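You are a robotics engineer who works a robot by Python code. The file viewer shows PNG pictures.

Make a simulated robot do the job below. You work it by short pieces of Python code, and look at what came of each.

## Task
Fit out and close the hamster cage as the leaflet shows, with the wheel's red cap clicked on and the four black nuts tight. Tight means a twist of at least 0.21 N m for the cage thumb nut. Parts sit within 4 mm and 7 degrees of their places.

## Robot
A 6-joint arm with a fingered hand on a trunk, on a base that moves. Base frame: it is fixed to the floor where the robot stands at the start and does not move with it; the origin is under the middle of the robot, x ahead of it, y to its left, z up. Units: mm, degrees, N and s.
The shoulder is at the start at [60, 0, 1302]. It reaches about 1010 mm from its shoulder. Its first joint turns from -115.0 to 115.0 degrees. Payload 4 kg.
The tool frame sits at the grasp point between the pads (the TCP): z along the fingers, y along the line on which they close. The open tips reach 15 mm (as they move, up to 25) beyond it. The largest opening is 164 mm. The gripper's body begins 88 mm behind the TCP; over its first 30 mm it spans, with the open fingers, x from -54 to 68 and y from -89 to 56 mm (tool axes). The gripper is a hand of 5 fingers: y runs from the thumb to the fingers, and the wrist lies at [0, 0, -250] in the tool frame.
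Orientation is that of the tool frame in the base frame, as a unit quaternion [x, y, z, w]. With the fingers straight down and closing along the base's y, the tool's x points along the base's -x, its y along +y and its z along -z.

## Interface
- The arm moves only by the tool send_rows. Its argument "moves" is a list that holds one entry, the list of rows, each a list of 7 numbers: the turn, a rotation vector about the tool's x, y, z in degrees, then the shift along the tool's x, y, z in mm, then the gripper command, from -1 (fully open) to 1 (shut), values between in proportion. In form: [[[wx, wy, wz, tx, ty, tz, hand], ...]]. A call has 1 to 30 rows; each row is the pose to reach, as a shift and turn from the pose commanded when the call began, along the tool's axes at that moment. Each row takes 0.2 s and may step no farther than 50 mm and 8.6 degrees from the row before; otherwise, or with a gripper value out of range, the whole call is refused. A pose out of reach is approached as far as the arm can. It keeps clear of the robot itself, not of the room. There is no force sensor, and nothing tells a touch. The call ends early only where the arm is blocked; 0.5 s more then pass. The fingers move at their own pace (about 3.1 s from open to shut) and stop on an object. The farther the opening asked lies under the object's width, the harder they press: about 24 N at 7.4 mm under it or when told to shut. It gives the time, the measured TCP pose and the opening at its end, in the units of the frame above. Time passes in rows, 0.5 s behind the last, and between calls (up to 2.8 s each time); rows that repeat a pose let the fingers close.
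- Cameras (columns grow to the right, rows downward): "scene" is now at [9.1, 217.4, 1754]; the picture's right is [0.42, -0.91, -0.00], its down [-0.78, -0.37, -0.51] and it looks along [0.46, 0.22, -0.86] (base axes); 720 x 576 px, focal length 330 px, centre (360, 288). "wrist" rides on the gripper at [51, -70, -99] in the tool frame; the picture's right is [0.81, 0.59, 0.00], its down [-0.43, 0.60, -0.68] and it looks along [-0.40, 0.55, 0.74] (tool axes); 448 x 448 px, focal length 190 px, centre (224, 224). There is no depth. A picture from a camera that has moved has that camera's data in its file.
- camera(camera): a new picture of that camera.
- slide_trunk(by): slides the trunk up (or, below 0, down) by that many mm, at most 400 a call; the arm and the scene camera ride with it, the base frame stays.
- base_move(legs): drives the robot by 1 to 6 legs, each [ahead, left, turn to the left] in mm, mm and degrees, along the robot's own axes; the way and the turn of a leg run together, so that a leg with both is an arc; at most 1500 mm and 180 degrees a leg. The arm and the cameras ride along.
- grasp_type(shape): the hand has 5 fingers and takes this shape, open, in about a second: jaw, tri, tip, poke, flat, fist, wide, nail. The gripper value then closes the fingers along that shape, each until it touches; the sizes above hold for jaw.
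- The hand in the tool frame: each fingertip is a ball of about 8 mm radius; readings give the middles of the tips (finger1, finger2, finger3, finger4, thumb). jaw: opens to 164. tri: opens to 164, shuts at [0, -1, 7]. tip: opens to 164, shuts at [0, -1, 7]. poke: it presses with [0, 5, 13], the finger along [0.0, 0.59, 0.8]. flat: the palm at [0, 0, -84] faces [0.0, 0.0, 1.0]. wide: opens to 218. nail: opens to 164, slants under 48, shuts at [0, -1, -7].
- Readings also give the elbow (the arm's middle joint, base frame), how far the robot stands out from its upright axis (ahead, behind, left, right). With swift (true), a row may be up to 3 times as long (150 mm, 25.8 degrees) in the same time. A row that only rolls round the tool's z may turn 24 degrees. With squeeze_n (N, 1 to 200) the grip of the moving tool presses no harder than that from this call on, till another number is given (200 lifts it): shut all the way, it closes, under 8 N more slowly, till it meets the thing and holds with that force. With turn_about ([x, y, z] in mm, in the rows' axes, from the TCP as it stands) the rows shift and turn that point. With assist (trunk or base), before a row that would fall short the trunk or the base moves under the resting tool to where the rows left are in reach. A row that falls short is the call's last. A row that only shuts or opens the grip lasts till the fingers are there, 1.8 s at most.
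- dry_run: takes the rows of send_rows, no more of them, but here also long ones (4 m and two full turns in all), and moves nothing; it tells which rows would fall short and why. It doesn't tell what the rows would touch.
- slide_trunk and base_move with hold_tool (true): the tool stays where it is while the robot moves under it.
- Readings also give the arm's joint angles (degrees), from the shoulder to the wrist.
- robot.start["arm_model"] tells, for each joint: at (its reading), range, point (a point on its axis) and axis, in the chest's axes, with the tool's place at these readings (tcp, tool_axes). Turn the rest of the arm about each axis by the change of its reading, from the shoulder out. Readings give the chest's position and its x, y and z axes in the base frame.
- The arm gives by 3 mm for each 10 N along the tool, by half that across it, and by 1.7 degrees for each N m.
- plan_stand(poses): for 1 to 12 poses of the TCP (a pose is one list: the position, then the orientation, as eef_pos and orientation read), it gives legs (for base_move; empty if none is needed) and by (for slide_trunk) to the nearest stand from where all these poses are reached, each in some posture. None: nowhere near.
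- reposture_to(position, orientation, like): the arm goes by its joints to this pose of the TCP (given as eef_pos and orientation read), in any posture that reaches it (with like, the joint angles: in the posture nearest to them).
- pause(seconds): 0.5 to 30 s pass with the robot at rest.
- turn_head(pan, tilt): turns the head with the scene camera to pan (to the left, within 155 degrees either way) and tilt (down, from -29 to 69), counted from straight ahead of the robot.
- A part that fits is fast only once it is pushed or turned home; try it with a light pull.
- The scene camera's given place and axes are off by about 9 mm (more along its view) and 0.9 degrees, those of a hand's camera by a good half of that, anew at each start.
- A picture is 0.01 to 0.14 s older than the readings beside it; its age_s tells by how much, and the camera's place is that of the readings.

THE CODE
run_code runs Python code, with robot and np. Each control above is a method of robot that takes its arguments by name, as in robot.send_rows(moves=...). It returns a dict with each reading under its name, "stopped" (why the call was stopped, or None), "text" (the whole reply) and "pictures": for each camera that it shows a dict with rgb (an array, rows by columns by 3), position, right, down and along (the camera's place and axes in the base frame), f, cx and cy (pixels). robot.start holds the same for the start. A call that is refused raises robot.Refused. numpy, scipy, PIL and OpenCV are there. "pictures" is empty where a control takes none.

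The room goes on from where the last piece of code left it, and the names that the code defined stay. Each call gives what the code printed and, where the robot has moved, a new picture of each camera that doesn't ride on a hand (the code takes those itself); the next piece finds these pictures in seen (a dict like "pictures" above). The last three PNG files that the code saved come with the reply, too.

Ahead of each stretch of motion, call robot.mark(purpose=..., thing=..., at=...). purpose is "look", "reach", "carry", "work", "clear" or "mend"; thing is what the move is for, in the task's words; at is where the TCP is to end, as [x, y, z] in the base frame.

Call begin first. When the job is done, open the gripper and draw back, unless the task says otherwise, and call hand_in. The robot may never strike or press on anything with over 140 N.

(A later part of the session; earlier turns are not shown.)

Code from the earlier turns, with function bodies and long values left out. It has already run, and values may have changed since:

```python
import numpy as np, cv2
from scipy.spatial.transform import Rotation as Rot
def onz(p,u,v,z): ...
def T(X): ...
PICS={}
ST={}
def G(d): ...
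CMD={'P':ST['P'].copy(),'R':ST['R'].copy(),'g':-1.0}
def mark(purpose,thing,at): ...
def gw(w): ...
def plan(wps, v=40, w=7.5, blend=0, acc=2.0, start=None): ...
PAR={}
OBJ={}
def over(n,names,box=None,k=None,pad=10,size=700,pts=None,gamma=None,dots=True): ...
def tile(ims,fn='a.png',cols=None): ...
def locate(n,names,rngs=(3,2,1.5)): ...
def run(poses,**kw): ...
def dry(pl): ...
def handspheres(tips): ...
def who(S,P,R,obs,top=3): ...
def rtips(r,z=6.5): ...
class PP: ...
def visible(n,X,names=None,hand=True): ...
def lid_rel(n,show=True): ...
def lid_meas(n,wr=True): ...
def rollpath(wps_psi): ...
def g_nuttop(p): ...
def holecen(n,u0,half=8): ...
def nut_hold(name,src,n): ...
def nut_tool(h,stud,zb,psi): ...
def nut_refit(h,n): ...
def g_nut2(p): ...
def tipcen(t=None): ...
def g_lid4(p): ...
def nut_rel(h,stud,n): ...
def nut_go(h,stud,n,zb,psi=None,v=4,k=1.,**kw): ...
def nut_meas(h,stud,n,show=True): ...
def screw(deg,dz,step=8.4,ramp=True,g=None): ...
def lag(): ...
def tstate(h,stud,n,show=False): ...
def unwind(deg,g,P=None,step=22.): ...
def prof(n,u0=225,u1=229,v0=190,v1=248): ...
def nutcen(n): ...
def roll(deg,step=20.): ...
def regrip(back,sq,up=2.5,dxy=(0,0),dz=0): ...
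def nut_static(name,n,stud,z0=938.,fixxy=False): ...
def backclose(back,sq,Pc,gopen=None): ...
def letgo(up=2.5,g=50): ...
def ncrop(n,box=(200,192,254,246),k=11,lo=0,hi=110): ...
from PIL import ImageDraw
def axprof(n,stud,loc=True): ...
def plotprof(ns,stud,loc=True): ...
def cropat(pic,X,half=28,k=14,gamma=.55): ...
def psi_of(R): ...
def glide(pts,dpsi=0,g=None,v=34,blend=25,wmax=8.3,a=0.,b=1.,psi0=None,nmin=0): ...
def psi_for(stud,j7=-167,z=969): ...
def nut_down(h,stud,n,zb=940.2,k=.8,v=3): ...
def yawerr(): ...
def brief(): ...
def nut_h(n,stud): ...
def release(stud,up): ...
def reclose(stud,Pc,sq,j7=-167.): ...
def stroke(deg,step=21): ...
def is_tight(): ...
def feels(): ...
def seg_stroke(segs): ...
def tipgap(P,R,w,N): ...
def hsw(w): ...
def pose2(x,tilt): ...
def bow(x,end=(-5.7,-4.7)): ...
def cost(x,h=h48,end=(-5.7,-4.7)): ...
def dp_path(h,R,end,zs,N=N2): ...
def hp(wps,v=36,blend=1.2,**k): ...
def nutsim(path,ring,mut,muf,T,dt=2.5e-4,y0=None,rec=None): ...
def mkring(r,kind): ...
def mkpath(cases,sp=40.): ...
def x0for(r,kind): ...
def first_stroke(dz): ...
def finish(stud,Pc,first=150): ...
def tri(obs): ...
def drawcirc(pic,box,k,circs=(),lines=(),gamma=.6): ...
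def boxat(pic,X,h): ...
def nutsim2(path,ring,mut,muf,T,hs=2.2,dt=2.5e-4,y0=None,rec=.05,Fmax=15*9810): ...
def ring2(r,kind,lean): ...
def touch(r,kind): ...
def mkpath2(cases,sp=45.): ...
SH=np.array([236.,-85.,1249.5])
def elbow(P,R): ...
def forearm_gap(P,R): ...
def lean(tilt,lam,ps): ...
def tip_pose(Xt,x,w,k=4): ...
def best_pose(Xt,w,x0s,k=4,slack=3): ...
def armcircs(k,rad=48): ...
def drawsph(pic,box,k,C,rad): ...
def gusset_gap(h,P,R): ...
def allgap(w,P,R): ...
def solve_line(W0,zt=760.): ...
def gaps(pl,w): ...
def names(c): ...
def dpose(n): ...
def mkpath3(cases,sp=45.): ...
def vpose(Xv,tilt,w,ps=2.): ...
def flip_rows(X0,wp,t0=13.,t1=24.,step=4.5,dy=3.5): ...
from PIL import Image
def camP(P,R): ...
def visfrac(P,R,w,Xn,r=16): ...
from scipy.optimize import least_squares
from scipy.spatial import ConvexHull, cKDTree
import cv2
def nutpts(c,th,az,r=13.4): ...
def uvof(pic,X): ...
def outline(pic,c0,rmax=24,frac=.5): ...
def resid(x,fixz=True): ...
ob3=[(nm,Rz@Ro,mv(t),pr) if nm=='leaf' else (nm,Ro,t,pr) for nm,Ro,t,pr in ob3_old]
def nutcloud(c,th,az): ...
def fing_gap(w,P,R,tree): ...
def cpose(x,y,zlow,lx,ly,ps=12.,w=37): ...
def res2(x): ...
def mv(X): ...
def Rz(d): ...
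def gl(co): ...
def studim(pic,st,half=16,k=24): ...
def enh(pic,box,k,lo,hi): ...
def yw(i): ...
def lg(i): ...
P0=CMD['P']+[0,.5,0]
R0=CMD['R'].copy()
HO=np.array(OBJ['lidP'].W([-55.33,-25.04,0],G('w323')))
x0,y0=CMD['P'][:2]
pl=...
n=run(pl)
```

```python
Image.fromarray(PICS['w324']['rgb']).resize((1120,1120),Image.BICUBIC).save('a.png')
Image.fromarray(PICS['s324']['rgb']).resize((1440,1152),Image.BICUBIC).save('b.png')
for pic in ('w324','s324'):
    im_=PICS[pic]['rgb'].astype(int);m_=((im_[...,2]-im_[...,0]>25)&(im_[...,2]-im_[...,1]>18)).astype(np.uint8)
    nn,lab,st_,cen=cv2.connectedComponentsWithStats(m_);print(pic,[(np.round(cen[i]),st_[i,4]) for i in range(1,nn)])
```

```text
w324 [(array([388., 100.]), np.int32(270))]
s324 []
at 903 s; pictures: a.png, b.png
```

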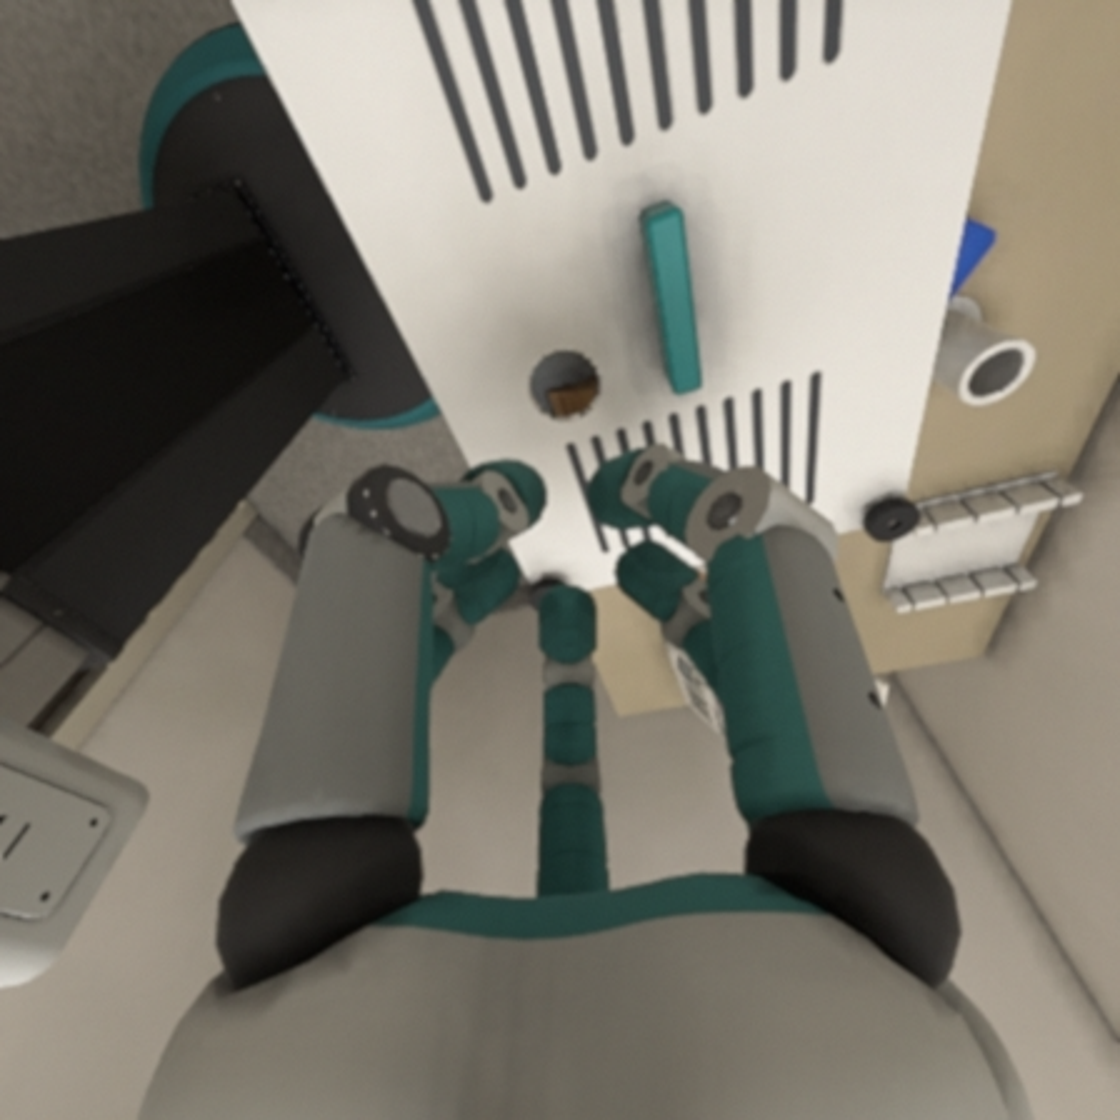

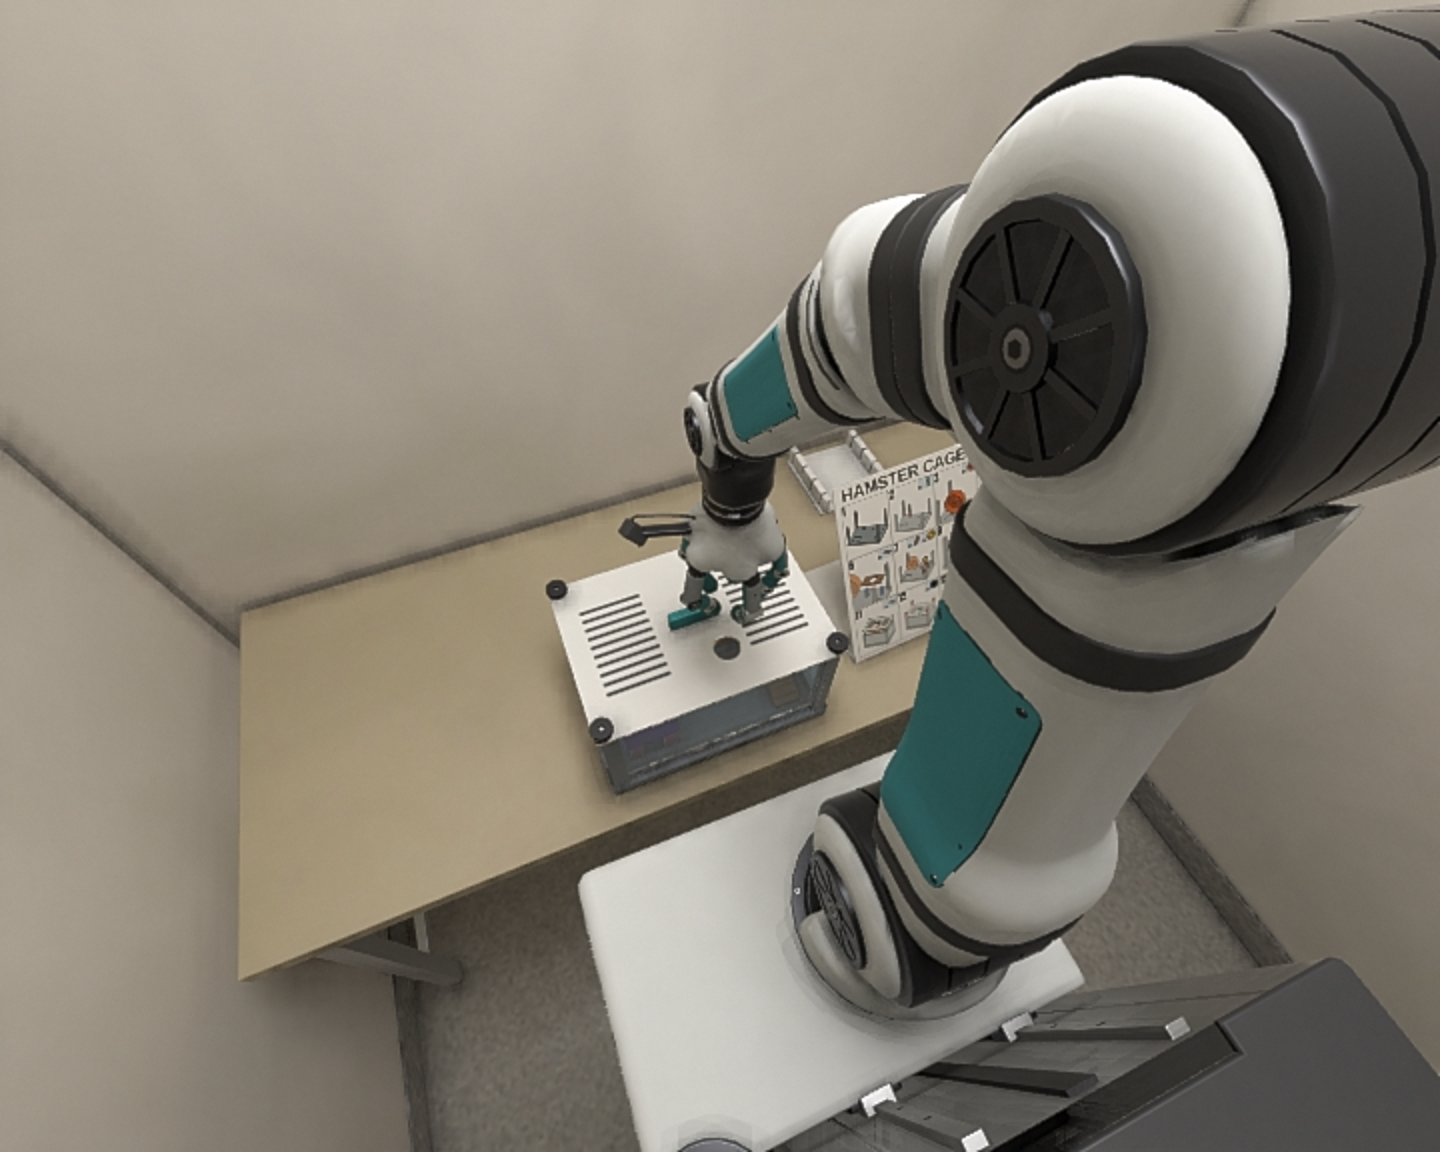

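```python
tile([over('w324',['holder'],(355,70,425,170),10,gamma=.8)],'a.png')
for uv_ in [(397.5,94.5),(387,87.5),(380.5,117),(390,105)]: print(uv_,[np.round(onz('w324',*uv_,z_)) for z_ in (750,761,775)])
```

```text
a.png [(700, 1000)]
(397.5, 94.5) [array([ 906., -160.,  750.]), array([ 898., -156.,  761.]), array([ 889., -151.,  775.])]
(387, 87.5) [array([ 884., -143.,  750.]), array([ 877., -139.,  761.]), array([ 868., -135.,  775.])]
(380.5, 117) [array([ 885., -193.,  750.]), array([ 878., -188.,  761.]), array([ 869., -182.,  775.])]
(390, 105) [array([ 897., -175.,  750.]), array([ 890., -171.,  761.]), array([ 880., -165.,  775.])]
at 903 s; pictures: a.png
```

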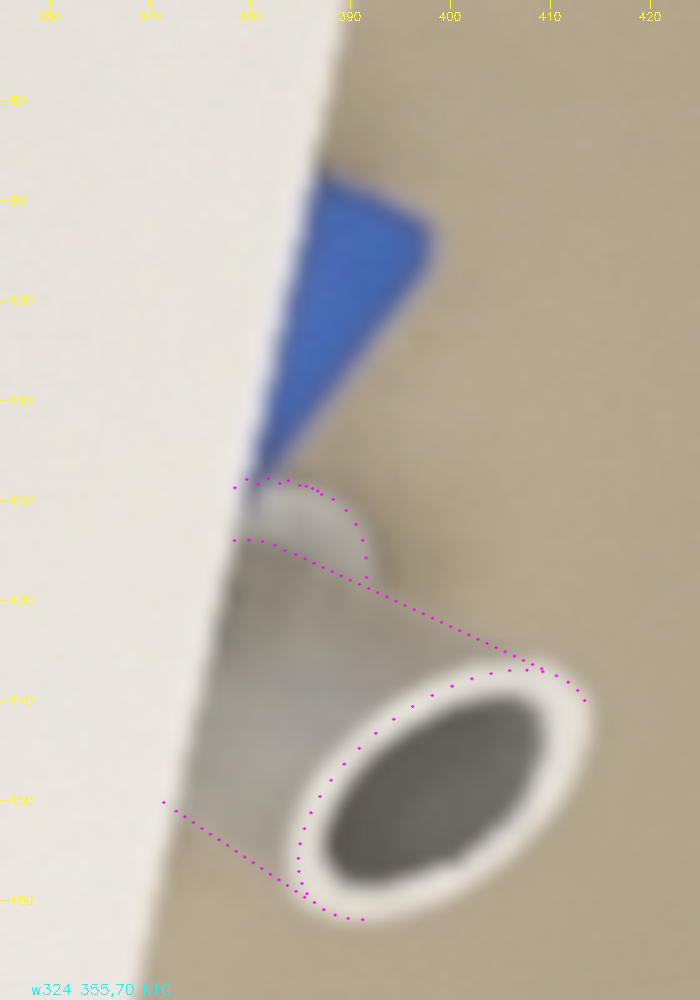

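```python
seenb=[]
for k_,p_ in PICS.items():
    if k_[0]=='w' and 'xyh' in p_:
        x_=np.array(p_['xyh']);t_=tuple(np.round(np.r_[T(np.r_[x_[:2],0])[:2],x_[2]-39,p_['chest'][2]]/10)*10)
        if not seenb or seenb[-1][1]!=t_: seenb.append((k_,t_))
print([(a,tuple(int(q_) for q_ in b)) for a,b in seenb])
ps_=psi_of(CMD['R'])
pl=glide([(700,-140,1055),(820,-195,1020),(862,-205,965,.7)],-12,g=gw(84),v=36,blend=1.2)
gaps(pl,84);print(dry(pl))
```

```text
[('w0', (0, 0, -40, 1300)), ('w1', (0, 0, -40, 1150)), ('w10', (0, 0, -40, 1000)), ('w18', (0, 0, -40, 950)), ('w28', (0, 0, -40, 1250)), ('w29', (270, -380, 0, 1250)), ('w38', (30, -90, 0, 1250)), ('w41', (30, -90, 0, 920)), ('w59', (30, -90, 0, 1000)), ('w61', (250, 50, 0, 1000)), ('w95', (250, 50, 0, 1250)), ('w96', (270, -330, 0, 1250)), ('w121', (130, -590, 110, 1250)), ('w122', (130, -590, 110, 850)), ('w123', (130, -590, 110, 720)), ('w128', (130, -590, 110, 1120)), ('w129', (130, -590, 110, 1250)), ('w130', (260, -320, 0, 1250)), ('w174', (180, -90, 0, 1250))]
min gap 42.2 ('lidP', 3) row 12 of 14 [91, 89, 89, 84, 82, 81, 83, 87, 78, 66, 53, 43, 42, 43]
dry: ['every row is in reach']
True
at 903 s; pictures: scene
```

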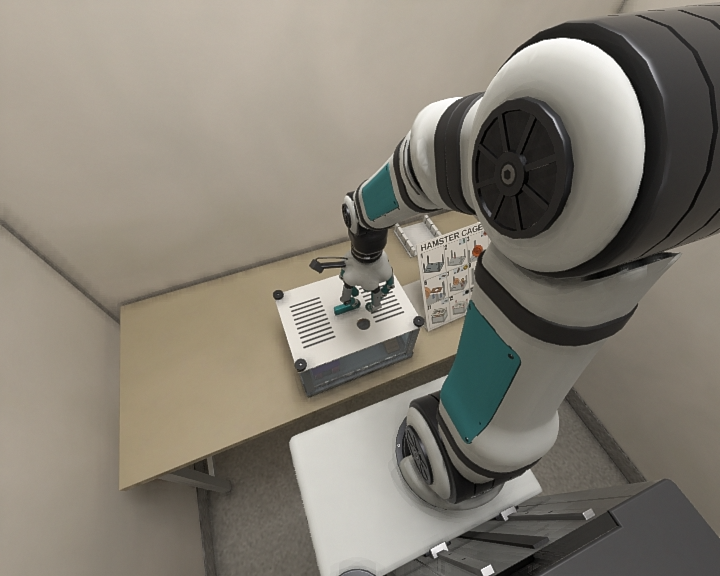

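```python
mark('mend','water bottle',[862,-205,965])
n=run(pl);locate(n,['cage','lidP','holder'],rngs=(3,2,1.5))
tile([over('w%d'%n,['holder'],(0,0,448,448),2,gamma=.8),over('w%d'%n,[],(150,30,300,190),6,gamma=.8,dots=False)],'a.png',2)
```

```text
pic 325 t 906.2 stopped None P [ 863.1 -204.4  965.8] err [1.1 0.6 0.8] rot err [-0.2  0.1  0.1] w 83.6 q [10.5 50.9  0.  78.2 -0.2 51.  71.2] chest [ 179.4  -85.3 1249. ]
w325 dp [-2.4 -1.4 -2.  -0.   0.1 -0. ] sd [0.1 0.2 0.1] {'cage': (80, 0.54), 'lidP': (426, 0.11), 'holder': (61, 0.43)} tool [ 860.7 -205.8  963.8]
a.png [(896, 896), (900, 960)]
at 906 s; pictures: scene, a.png
```

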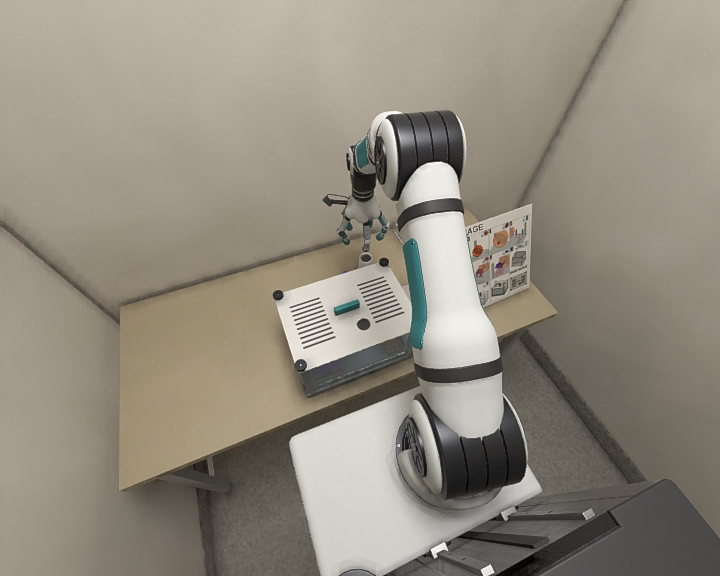

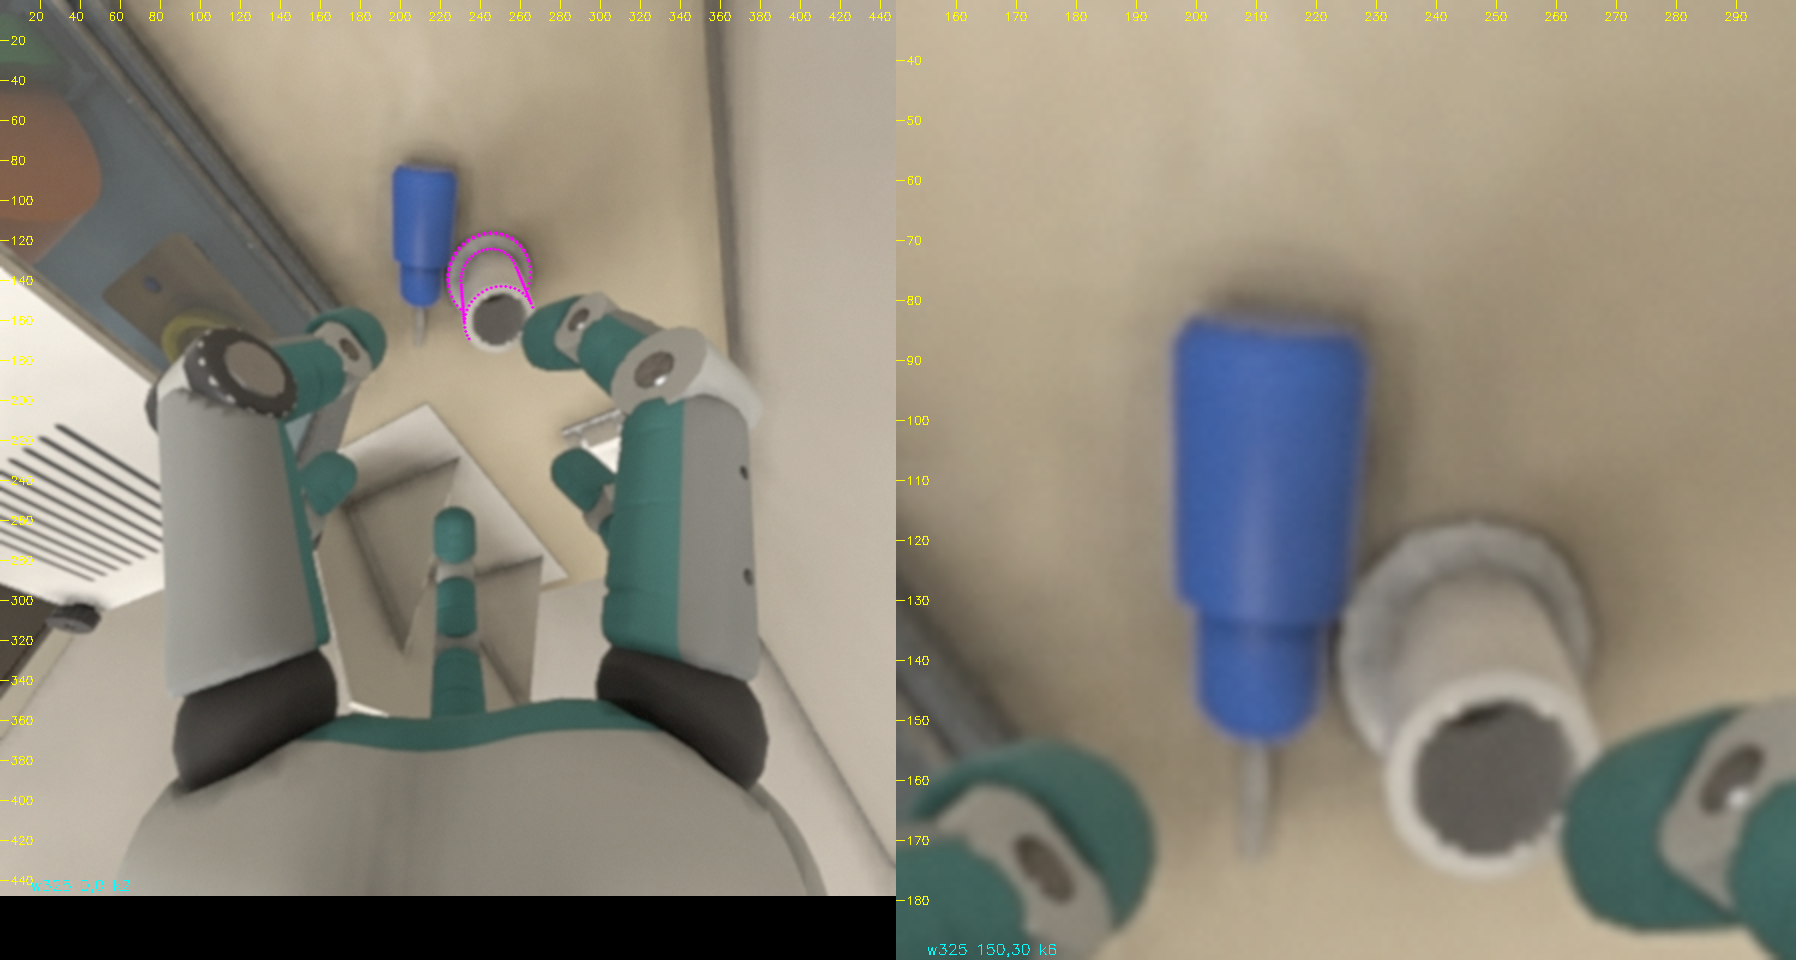

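```python
def bot_rings(Tp,u,dims,m=48):
    "Tp: centre of the flat top end, u: unit vector towards the top; dims L1,r1,L2,r2,L3,r3"
    L1,r1,L2,r2,L3,r3=dims;e1=np.cross(u,[.123,.321,.94]);e1/=np.linalg.norm(e1);e2=np.cross(u,e1);a=np.linspace(0,2*np.pi,m,endpoint=False);C=np.outer(np.cos(a),e1)+np.outer(np.sin(a),e2)
    ring=lambda s,r:Tp-s*u+r*C
    return [np.vstack([ring(0,r1-3),ring(3,r1),ring(L1,r1)]),np.vstack([ring(L1,r2),ring(L2-2.5,r2),ring(L2,r2-2.5)]),np.vstack([ring(L2,r3),ring(L3,r3)])]
def blue_edge(pic,box,thr=None):
    im_=PICS[pic]['rgb'].astype(np.float32);b_=im_[...,2]-im_[...,0]
    sub=cv2.resize(b_[box[1]:box[3],box[0]:box[2]],None,fx=6,fy=6,interpolation=cv2.INTER_CUBIC)
    if thr is None: thr=(np.percentile(sub,97)*.8+np.percentile(sub,30))/2
    cs,_=cv2.findContours((sub>thr).astype(np.uint8),cv2.RETR_EXTERNAL,cv2.CHAIN_APPROX_NONE);c_=max(cs,key=len)[:,0].astype(float)
    return ((c_+.5)/6-.5+box[:2])[::6]
def bot_dist(pic,pts_,Tp,u,dims,parts=(0,1)):
    D=[]
    for i_,X in enumerate(bot_rings(Tp,u,dims)):
        if i_ not in parts: continue
        H=ConvexHull(uvof(pic,X));D.append((pts_@H.equations[:,:2].T+H.equations[:,2]).max(1))
    return np.min(D,0)
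E325=blue_edge('w325',(185,70,240,165))
def uaz(az,el=0): return np.array([np.cos(np.radians(az))*np.cos(np.radians(el)),np.sin(np.radians(az))*np.cos(np.radians(el)),np.sin(np.radians(el))])
def rb(x): return bot_dist('w325',E325,np.array([x[0],x[1],761.1]),uaz(x[2]),(x[3],x[4],x[5],x[6],130,3.5))
rB=least_squares(rb,[875,-145,60,70,21,100,16.5],loss='soft_l1',f_scale=.4);print(np.round(rB.x,1),np.round(np.abs(rB.fun).mean(),2))
TB=np.array([rB.x[0],rB.x[1],761.1]);UB=uaz(rB.x[2])
tipn=onz('w325',209.7,172.3,761.1);print('nozzle tip',np.round(tipn,1),'along',round((TB-tipn)@UB,1),'across',round(np.cross(UB,tipn-TB)[2],1))
def show_bot(pic,Tp,u,dims,box,k,gamma=.8):
    I_=Image.fromarray(drawcirc(pic,box,k,gamma=gamma));d_=ImageDraw.Draw(I_)
    for X in bot_rings(Tp,u,dims,64):
        for uu,vv in uvof(pic,X): x_,y_=(uu+.5-box[0])*k,(vv+.5-box[1])*k;d_.ellipse([x_-1.2,y_-1.2,x_+1.2,y_+1.2],fill='magenta')
    return np.array(I_)
DIM=(rB.x[3],rB.x[4],rB.x[5],rB.x[6],(TB-tipn)@UB,3.5)
tile([show_bot('w325',TB,UB,DIM,(180,70,250,185),9),show_bot('w324',TB,UB,DIM,(355,70,425,185),9)],'a.png',2)
```

```text
[ 876.2 -143.2   55.9   52.5   21.2   83.5   15.8] 0.2
nozzle tip [ 809.2 -246.4  761.1] along 123.0 across -2.5
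a.png [(630, 1035), (630, 1035)]
at 906 s; pictures: a.png
```

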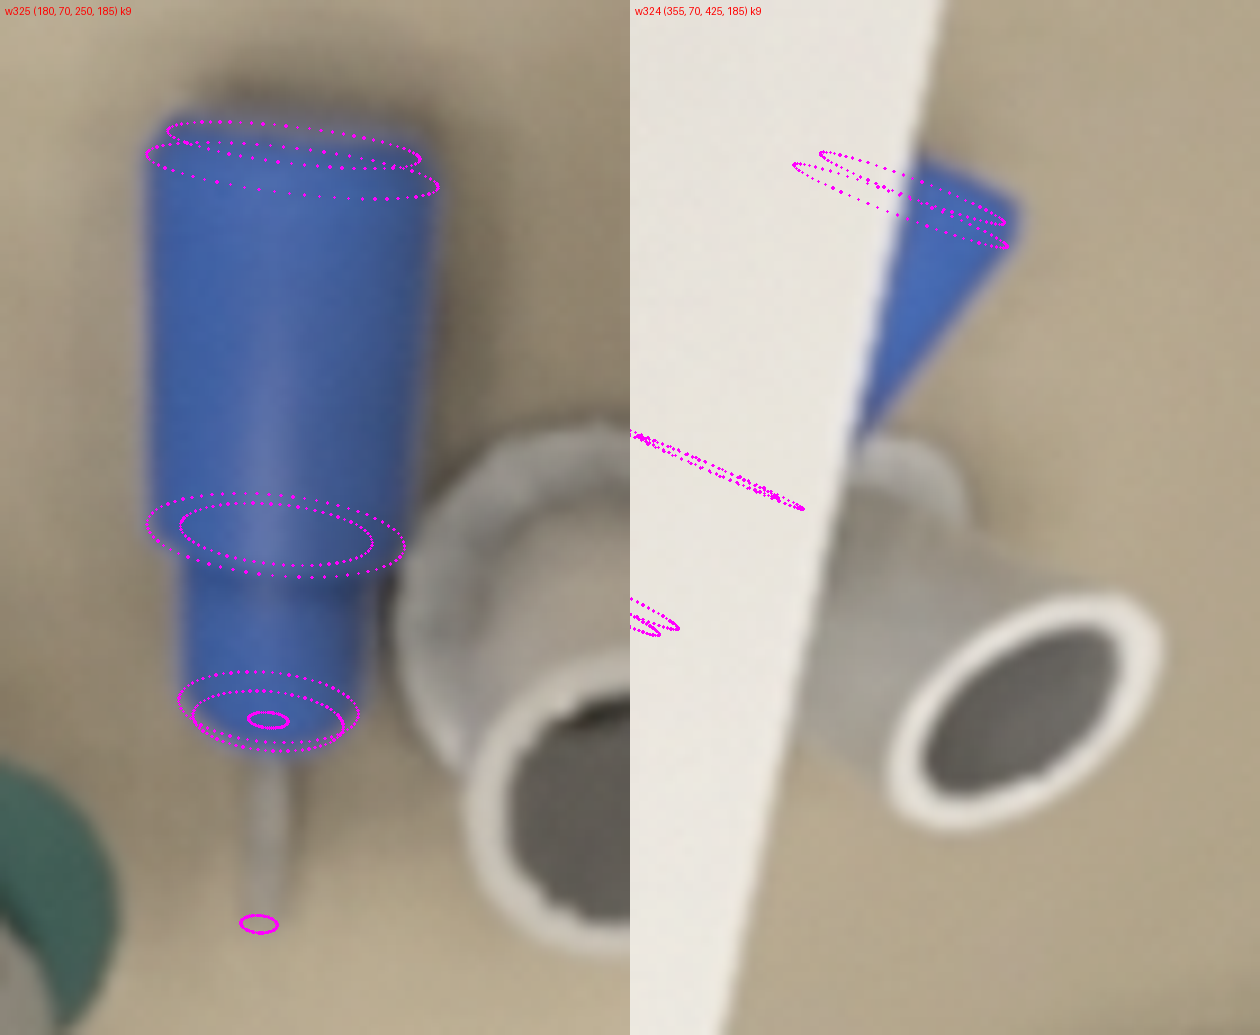

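```python
A_=PICS['w322']['rgb'][160:280,180:280].astype(float);B2=PICS['w323']['rgb'][160:280,180:280].astype(float)
f_=lambda a:np.array(Image.fromarray(np.clip((a/140)**.7*255,0,255).astype(np.uint8)).resize((600,720),Image.BICUBIC))
bb=lambda a:np.clip((a[...,2]-a[...,0])/45,0,1)*255
D_=np.dstack([bb(A_),bb(B2),bb(B2)]).astype(np.uint8)
tile([f_(A_),f_(B2),np.array(Image.fromarray(D_).resize((600,720),Image.BICUBIC))],'a.png',3)
print(np.round(hsw(42)[hsw(42)[:,4]==4],1));print(np.round(hsw(84)[hsw(84)[:,4]==4],1));print(np.unique(hsw(42)[:,4],return_counts=True))
```

```text
a.png [(600, 720), (600, 720), (600, 720)]
[[  0.  -59.8 -40.6   9.5   4. ]
 [  0.  -57.6 -36.    9.5   4. ]
 [  0.  -55.3 -31.3   9.5   4. ]
 [  0.  -53.  -26.6   9.5   4. ]
 [  0.  -50.8 -21.9   9.5   4. ]
 [  0.  -48.5 -17.2   9.5   4. ]
 [  0.  -46.2 -12.6   9.5   4. ]
 [  0.  -46.2 -12.6   9.    4. ]
 [  0.  -42.6  -8.    9.    4. ]
 [  0.  -38.9  -3.5   9.    4. ]
 [  0.  -35.2   1.    9.    4. ]
 [  0.  -31.5   5.5   9.    4. ]]
[[  0.  -69.5 -44.3   9.5   4. ]
 [  0.  -68.5 -39.1   9.5   4. ]
 [  0.  -67.5 -34.    9.5   4. ]
 [  0.  -66.5 -28.9   9.5   4. ]
 [  0.  -65.4 -23.7   9.5   4. ]
 [  0.  -64.4 -18.6   9.5   4. ]
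 [  0.  -63.4 -13.5   9.5   4. ]
 [  0.  -63.4 -13.5   9.    4. ]
 [  0.  -60.6  -8.7   9.    4. ]
 [  0.  -57.9  -4.    9.    4. ]
 [  0.  -55.2   0.8   9.    4. ]
 [  0.  -52.5   5.5   9.    4. ]]
(array([ 0.,  1.,  2.,  3.,  4.,  5.,  6.,  7., 10., 11., 12., 13., 14.]), array([ 12,  12,  12,  12,  12, 140,  21,  12,  10,  10,  10,  10,  10]))
at 906 s; pictures: a.png
```

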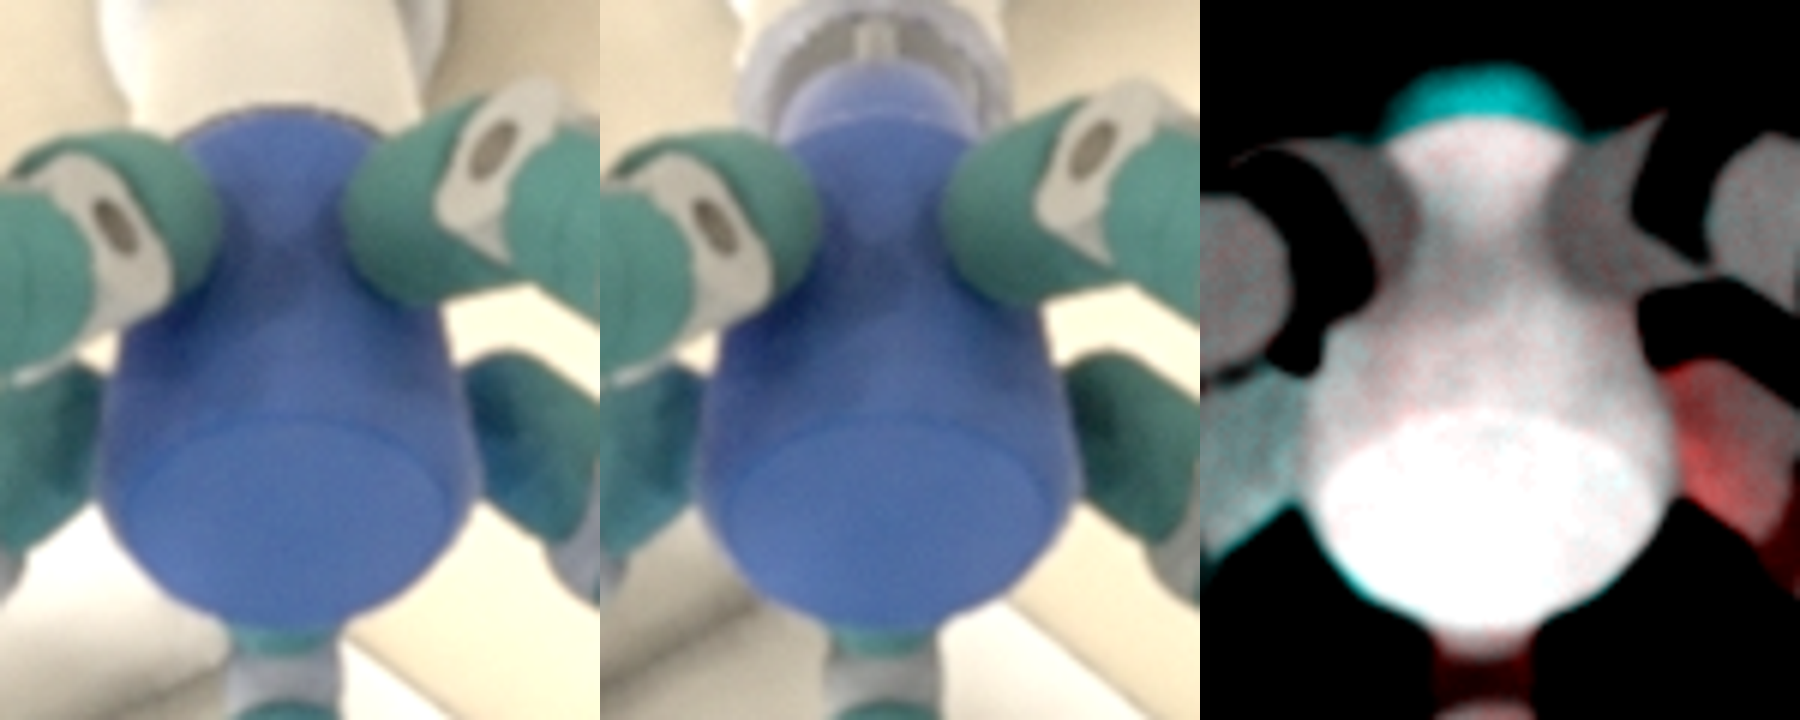

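```python
DIM=(52.,21.,83.,16.,123.,3.5)
def bsdf(X,Tp,u):
    d=X-Tp;s=-(d@u);r=np.linalg.norm(d+s[:,None]*u,axis=1)
    def cyl(s0,s1,rr,ch=0):
        a=np.abs(s-(s0+s1)/2)-((s1-s0)/2-ch);b=r-(rr-ch);return np.hypot(np.maximum(a,0),np.maximum(b,0))+np.minimum(np.maximum(a,b),0)-ch
    top=np.where(s<26,cyl(0,52,21,3.5),cyl(0,52,21,.5))
    return np.minimum(np.minimum(top,cyl(40,83,16,2.5)),cyl(60,123,3.5))
def tipsr(rs_,z=6.5): return np.array([[r*np.cos(a),r*np.sin(a),z] for r,a in zip(rs_,np.radians([-18,54,126,198,-90]))])
def gpose(t,sc,off,Tp=None,az=None,opt='A'):
    Tp=TB if Tp is None else Tp;az=AZB if az is None else az
    R=lean(t,az,az+180 if opt=='A' else az);return Tp-sc*uaz(az)+[0,0,off]-R@np.array([0,0,6.5]),R
AZB=56.4;UB=uaz(AZB)
def closeon(P,R,r0,Tp=None,u=None):
    Tp=TB if Tp is None else Tp;u=UB if u is None else u;out=[];info=[]
    rr=np.arange(r0,8,-.25)
    for i,a in enumerate(np.radians([-18,54,126,198,-90])):
        e=R@np.array([np.cos(a),np.sin(a),0]);X=P+R@np.array([0,0,6.5])+rr[:,None]*e;d=bsdf(X,Tp,u)-8
        j=int(np.argmax(d<0)) if (d<0).any() else len(rr)-1;x=X[j]
        nrm=np.array([bsdf(np.array([x+q]),Tp,u)[0]-bsdf(np.array([x-q]),Tp,u)[0] for q in np.eye(3)*.05]);nrm/=np.linalg.norm(nrm)
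        out.append(rr[j]);info.append((rr[j],np.degrees(np.arccos(np.clip(nrm@e,-1,1))),-(x-Tp)@u,x[2]-Tp[2],d[0]))
    return np.array(out),np.array(info)
print('t sc off | r(f1,f2,th) | fric angle | s | dz | open gap | table gap | lowest s closed, opened')
for t_ in (20,25,30,35):
  for sc in (18,22,26):
    r0=42
    P,R=gpose(t_,sc,0);h=handspheres(rtips(r0));low=((R@h[:,:3].T).T+P)[:,2]-h[:,3];off=max(0,740.1-low.min()+.0)
    P,R=gpose(t_,sc,off);rs_,inf=closeon(P,R,r0)
    ls=[]
    for add in (0,4):
        h=handspheres(tipsr(rs_+add));X=(R@h[:,:3].T).T+P;ls.append((-(X-TB)@UB+h[:,3]).max())
    k_=[0,1,4];print(t_,sc,round(off,1),'|',inf[k_,0],'|',inf[k_,1].round(0),'|',inf[k_,2].round(0),'|',inf[k_,3].round(0),'|',inf[k_,4].round(1),'|',np.round(ls,1))
```

```text
t sc off | r(f1,f2,th) | fric angle | s | dz | open gap | table gap | lowest s closed, opened
20 18 2.3 | [30.2 42.  27.5] | [17. 50. 20.] | [ 9. 50. -8.] | [-1. 14. -7.] | [11.  -0.7 13.5] | [64.6 67.2]
20 22 2.3 | [30.2 42.  31.8] | [17. 32. 20.] | [13. 54. -8.] | [-1. 14. -9.] | [11.  -0.3  9.5] | [68.6 71.2]
20 26 2.3 | [30.2 40.2 36. ] | [17. 13. 20.] | [17. 57. -8.] | [ -1.  13. -10.] | [11.   1.6  5.5] | [71.5 74.1]
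25 18 5.9 | [30.2 37.5 28.5] | [20. 48. 25.] | [10. 45. -8.] | [ 2. 19. -6.] | [10.9  2.9 12.1] | [58.7 61.2]
25 22 5.9 | [30.2 37.5 33. ] | [20. 48. 25.] | [14. 49. -8.] | [ 2. 19. -8.] | [10.9  3.   8.1] | [62.7 65.2]
25 26 5.9 | [30.2 37.2 37.5] | [20. 36. 25.] | [18. 53. -8.] | [  2.  19. -10.] | [10.9  4.1  4.1] | [66.5 69. ]
30 18 9.4 | [30.  31.5 30. ] | [24. 47. 30.] | [10. 40. -8.] | [ 5. 22. -6.] | [11.   7.1 10.4] | [51.9 54.3]
30 22 9.4 | [30.  31.5 34.5] | [24. 47. 30.] | [14. 44. -8.] | [ 5. 22. -8.] | [11.   7.1  6.4] | [55.9 58.3]
30 26 9.4 | [30.  31.5 39.2] | [24. 47. 30.] | [18. 48. -8.] | [  5.  22. -10.] | [11.   7.6  2.4] | [59.9 62.3]
35 18 12.7 | [29.2 25.8 31.5] | [29. 45. 35.] | [11. 35. -8.] | [ 8. 25. -5.] | [11.3 11.6  8.4] | [45.4 47.8]
35 22 12.7 | [29.2 25.8 36.5] | [29. 45. 35.] | [15. 39. -8.] | [ 8. 25. -8.] | [11.3 11.6  4.4] | [49.4 51.8]
35 26 12.7 | [29.2 25.8 41.5] | [29. 45. 35.] | [19. 43. -8.] | [  8.  25. -11.] | [11.3 11.7  0.4] | [53.4 55.8]
at 906 s; pictures: none, as the robot has not moved
```

```python
ob4=[o for o in ob3 if o[0]!='bottle']
def gpose2(t,sc,off,side,rollz=0,Tp=None,az=None):
    Tp=TB if Tp is None else Tp;az=AZB if az is None else az
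    P,R=gpose(t,sc,off,Tp,az);R=R@Rot.from_rotvec([0,0,np.radians(rollz)]).as_matrix();Q=Rot.from_rotvec(np.radians(side)*uaz(az)).as_matrix();return Tp+Q@(P-Tp),Q@R
for side in (0,-10,-14,-18,-22):
  for rz_ in (0,5):
    P,R=gpose2(25,25,5.5,side,rz_);h=handspheres(rtips(42));X=(R@h[:,:3].T).T+P
    lows={int(l):round(float((X[:,2]-h[:,3])[h[:,4]==l].min()-740.1),1) for l in (0,3,4)}
    rs_,inf=closeon(P,R,42);W,E=elbow(P,R);fa=(W-E)/np.linalg.norm(W-E)
    print(side,rz_,who(h,P,R,ob4,2),lows,'wrist',np.round(W),round(np.linalg.norm(W-SH)),'J5',round(np.degrees(np.arccos(fa@R[:,2]))),rs_,inf[:,4].round(1))
```

```text
0 0 [(('holder', 1), -9.4), (('holder', 11), 0.8)] {0: 12.6, 3: 12.6, 4: -0.4} wrist [922. -74. 999.] 731 J5 71 [30.2 37.8 37.8 30.2 36.2] [10.9  3.5  3.5 10.9  5.1]
0 5 [(('holder', 1), -6.9), (('holder', 11), 2.3)] {0: 14.2, 3: 11.1, 4: -0.3} wrist [922. -74. 999.] 731 J5 71 [29.5 39.  35.8 31.5 36.5] [12.   2.8  4.6  9.7  4.9]
-10 0 [(('holder', 1), -1.3), (('holder', 11), 9.6)] {0: 19.9, 3: 5.2, 4: -0.2} wrist [888. -51. 995.] 701 J5 59 [30.2 37.8 37.8 30.2 36.2] [10.9  3.5  3.5 10.9  5.1]
-10 5 [(('holder', 1), 2.2), (('holder', 11), 11.9)] {0: 21.7, 3: 4.0, 4: 0.5} wrist [888. -51. 995.] 701 J5 59 [29.5 39.  35.8 31.5 36.5] [12.   2.8  4.6  9.7  4.9]
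-14 0 [(('holder', 1), 2.0), (('holder', 11), 13.8)] {0: 22.8, 3: 2.3, 4: -0.0} wrist [874. -42. 992.] 690 J5 56 [30.2 37.8 37.8 30.2 36.2] [10.9  3.5  3.5 10.9  5.1]
-14 5 [(('holder', 1), 5.5), (('holder', 11), 16.3)] {0: 24.6, 3: 1.2, 4: 1.0} wrist [874. -42. 992.] 690 J5 56 [29.5 39.  35.8 31.5 36.5] [12.   2.8  4.6  9.7  4.9]
-18 0 [(('holder', 1), 5.3), (('holder', 11), 18.3)] {0: 25.6, 3: -0.5, 4: 0.2} wrist [861. -33. 987.] 680 J5 53 [30.2 37.8 37.8 30.2 36.2] [10.9  3.5  3.5 10.9  5.1]
-18 5 [(('holder', 1), 9.0), (('holder', 11), 21.0)] {0: 27.5, 3: -1.6, 4: 1.5} wrist [861. -33. 987.] 680 J5 53 [29.5 39.  35.8 31.5 36.5] [12.   2.8  4.6  9.7  4.9]
-22 0 [(('holder', 1), 8.8), (('holder', 11), 22.9)] {0: 28.4, 3: -3.3, 4: 0.5} wrist [848. -24. 982.] 671 J5 50 [30.2 37.8 37.8 30.2 36.2] [10.9  3.5  3.5 10.9  5.1]
-22 5 [(('holder', 1), 11.7), (('holder', 0), 24.3)] {0: 30.3, 3: -4.2, 4: 2.0} wrist [848. -24. 982.] 671 J5 50 [29.5 39.  35.8 31.5 36.5] [12.   2.8  4.6  9.7  4.9]
at 906 s; pictures: none, as the robot has not moved
```

```python
PG,RG=gpose2(25,25,5.5,-17,1.5);rsG,inf=closeon(PG,RG,42);print(np.round(PG,1),rsG,inf.round(1))
BT=RG.T@(TB-PG);BU=RG.T@UB;print('in tool',BT.round(1),BU.round(3))
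def bplace(Ttop,d,bt=None,bu=None):
    bt=BT if bt is None else bt;bu=BU if bu is None else bu
    a=np.array([0,0,-1.]);a=a-(a@bu)*bu;a/=np.linalg.norm(a);A=np.c_[bu,a,np.cross(bu,a)];dd=uaz(d);Bm=np.c_[[0,0,1.],dd,np.cross([0,0,1.],dd)];R=Bm@A.T;return np.asarray(Ttop,float)-R@bt,R
def ikq(P,R):
    W,E=elbow(P,R);fa=(W-E)/np.linalg.norm(W-E);az=np.arctan2(W[1]-SH[1],W[0]-SH[0]);side=np.array([-np.sin(az),np.cos(az),0]);upf=np.cross(fa,side)
    z=R[:,2];j5=np.degrees(np.arccos(fa@z));j4=np.degrees(np.arctan2(z@side,-(z@upf)))
    ax=np.cross(fa,z);ax/=np.linalg.norm(ax);j7=np.degrees(np.arctan2(R[:,1]@ax,R[:,1]@np.cross(ax,z)))
    return np.round([-np.degrees(az),np.linalg.norm(W-SH),j4,j5,j7])
print('now',ikq(ST['P'],ST['R']),ST['q']);print('grasp',ikq(PG,RG))
hG=handspheres(tipsr(rsG))
for d_ in (150,180,200,220,236,250,270):
    P,R=bplace([HO[0],HO[1],936.9+52+17],d_);P2,R2=bplace([HO[0],HO[1],936.9+123+30],d_)
    print(d_,np.round(P),ikq(P,R),ikq(P2,R2),who(hG,P,R,ob4,2),'rot',round(np.degrees(Rot.from_matrix(R@RG.T).magnitude())))
```

```text
[ 861.1 -159.9  772. ] [30.  38.2 37.2 30.5 36.2] [[30.  18.4 17.3 10.2 11.3]
 [38.2 35.  53.6 24.3  3.2]
 [37.2 44.8 51.8 10.6  3.8]
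 [30.5 20.6 15.8 -7.3 10.6]
 [36.2 25.  -7.8 -9.1  5.1]]
in tool [ -0.7 -25.    0.9] [-0.  -0.9 -0.4]
now [  11.  640.   -0.   57. -109.] [10.5 50.9  0.  78.2 -0.2 51.  71.2]
grasp [ -5. 682. -38.  53. -20.]
150 [578. -95. 984.] [ -35.  240. -119.   71. -167.] [ -35.  194. -112.   63.  176.] [(('lidP', 1), 2.1), (('lidP', 2), 4.3)] rot 109
180 [ 576. -101.  984.] [  8. 197. 173.  90. 178.] [   8.  138.  172.   67. -179.] [(('lidP', 1), 2.1), (('lidP', 2), 4.3)] rot 97
200 [ 577. -105.  984.] [ 37. 227. 127.  74. 168.] [  37.  178.  121.   63. -175.] [(('lidP', 1), 2.1), (('lidP', 2), 4.3)] rot 92
220 [ 579. -108.  984.] [ 45. 288.  96.  65. 179.] [  45.  251.   89.   65. -165.] [(('lidP', 1), 2.1), (('lidP', 2), 4.3)] rot 90
236 [ 581. -111.  984.] [  44.  345.   77.   66. -171.] [  44.  315.   72.   70. -159.] [(('lidP', 1), 2.1), (('lidP', 2), 4.3)] rot 91
250 [ 584. -112.  984.] [  42.  395.   63.   71. -165.] [  42.  369.   61.   75. -156.] [(('lidP', 1), 2.1), (('lidP', 2), 4.3)] rot 94
270 [ 587. -113.  984.] [  36.  462.   48.   79. -160.] [  36.  440.   48.   85. -154.] [(('lidP', 1), 2.1), (('lidP', 2), 4.3)] rot 101
at 906 s; pictures: none, as the robot has not moved
```

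```python
OFFS=np.array([1.7,.8,.9])   # command = wanted + OFFS in this region
zG=RG[:,2];Ppre=PG-45*zG+OFFS
pl=plan([(PG-120*zG+OFFS+[8,-8,0],RG,gw(70)),(Ppre,RG,gw(68),.6)],v=26,w=7.5,blend=1.5)
def gaps4(pl,tips,obs=None):
    h=handspheres(tips);g=[who(h,p[0],p[1],ob4 if obs is None else obs,1)[0] for p in pl];fg=[forearm_gap(p[0],p[1]) for p in pl];i=int(np.argmin([a[1] for a in g]));print('min',g[i],'row',i,'of',len(pl),[round(a[1]) for a in g],'fore %.0f'%min(fg))
gaps4(pl,rtips(48));print(dry(pl));print([tuple(ikq(p[0],p[1])[2:].astype(int)) for p in pl])
```

```text
min (('holder', 1), 23.0) row 13 of 14 [43, 39, 36, 37, 38, 38, 34, 33, 35, 41, 46, 34, 25, 23] fore 220
dry: ['every row is in reach']
True
[(np.int64(-1), np.int64(55), np.int64(-106)), (np.int64(-5), np.int64(52), np.int64(-97)), (np.int64(-10), np.int64(50), np.int64(-85)), (np.int64(-16), np.int64(48), np.int64(-71)), (np.int64(-22), np.int64(49), np.int64(-58)), (np.int64(-27), np.int64(51), np.int64(-46)), (np.int64(-31), np.int64(54), np.int64(-35)), (np.int64(-33), np.int64(57), np.int64(-27)), (np.int64(-34), np.int64(59), np.int64(-23)), (np.int64(-35), np.int64(59), np.int64(-21)), (np.int64(-36), np.int64(58), np.int64(-21)), (np.int64(-36), np.int64(57), np.int64(-21)), (np.int64(-37), np.int64(56), np.int64(-20)), (np.int64(-37), np.int64(56), np.int64(-20))]
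at 906 s; pictures: scene
```

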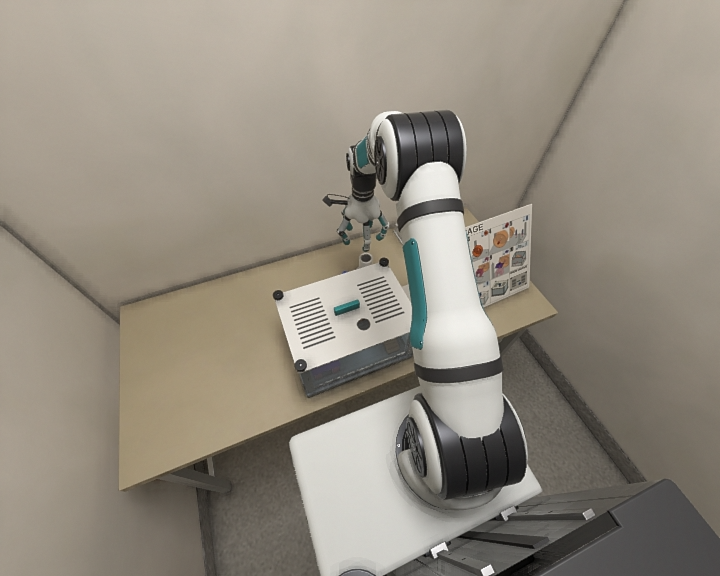

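```python
mark('mend','water bottle',PG)
n=run(pl);locate(n,['cage','holder','lidP'],rngs=(3,2,1.5))
tile([over('w%d'%n,['holder','cage'],(0,0,448,448),2,gamma=.8),show_bot('w%d'%n,TB,UB,DIM,(160,120,310,270),6)],'a.png',2);print(np.round(ST['tips'],1))
```

```text
pic 326 t 909.4 stopped None P [ 864.9 -137.5  812.5] err [ 1.5 -0.8  0.6] rot err [-0.3 -0.1  0.1] w 68.3 q [ -6.8  72.5   0.   68.  -39.5  51.5 164. ] chest [ 179.2  -84.9 1248.6]
w326 dp [-1.  -0.2  0.1 -0.1 -0.  -0.1] sd [0.1 0.2 0.2] {'cage': (97, 0.27), 'holder': (72, 0.22)} tool [ 864.  -137.7  812.6]
a.png [(896, 896), (900, 900)]
[[ 39.1 -13.1   6.9]
 [ 25.7  33.6   6. ]
 [-24.9  34.1   6.5]
 [-40.2 -13.2   6.9]
 [  0.  -41.7   5.9]]
at 909 s; pictures: scene, a.png
```

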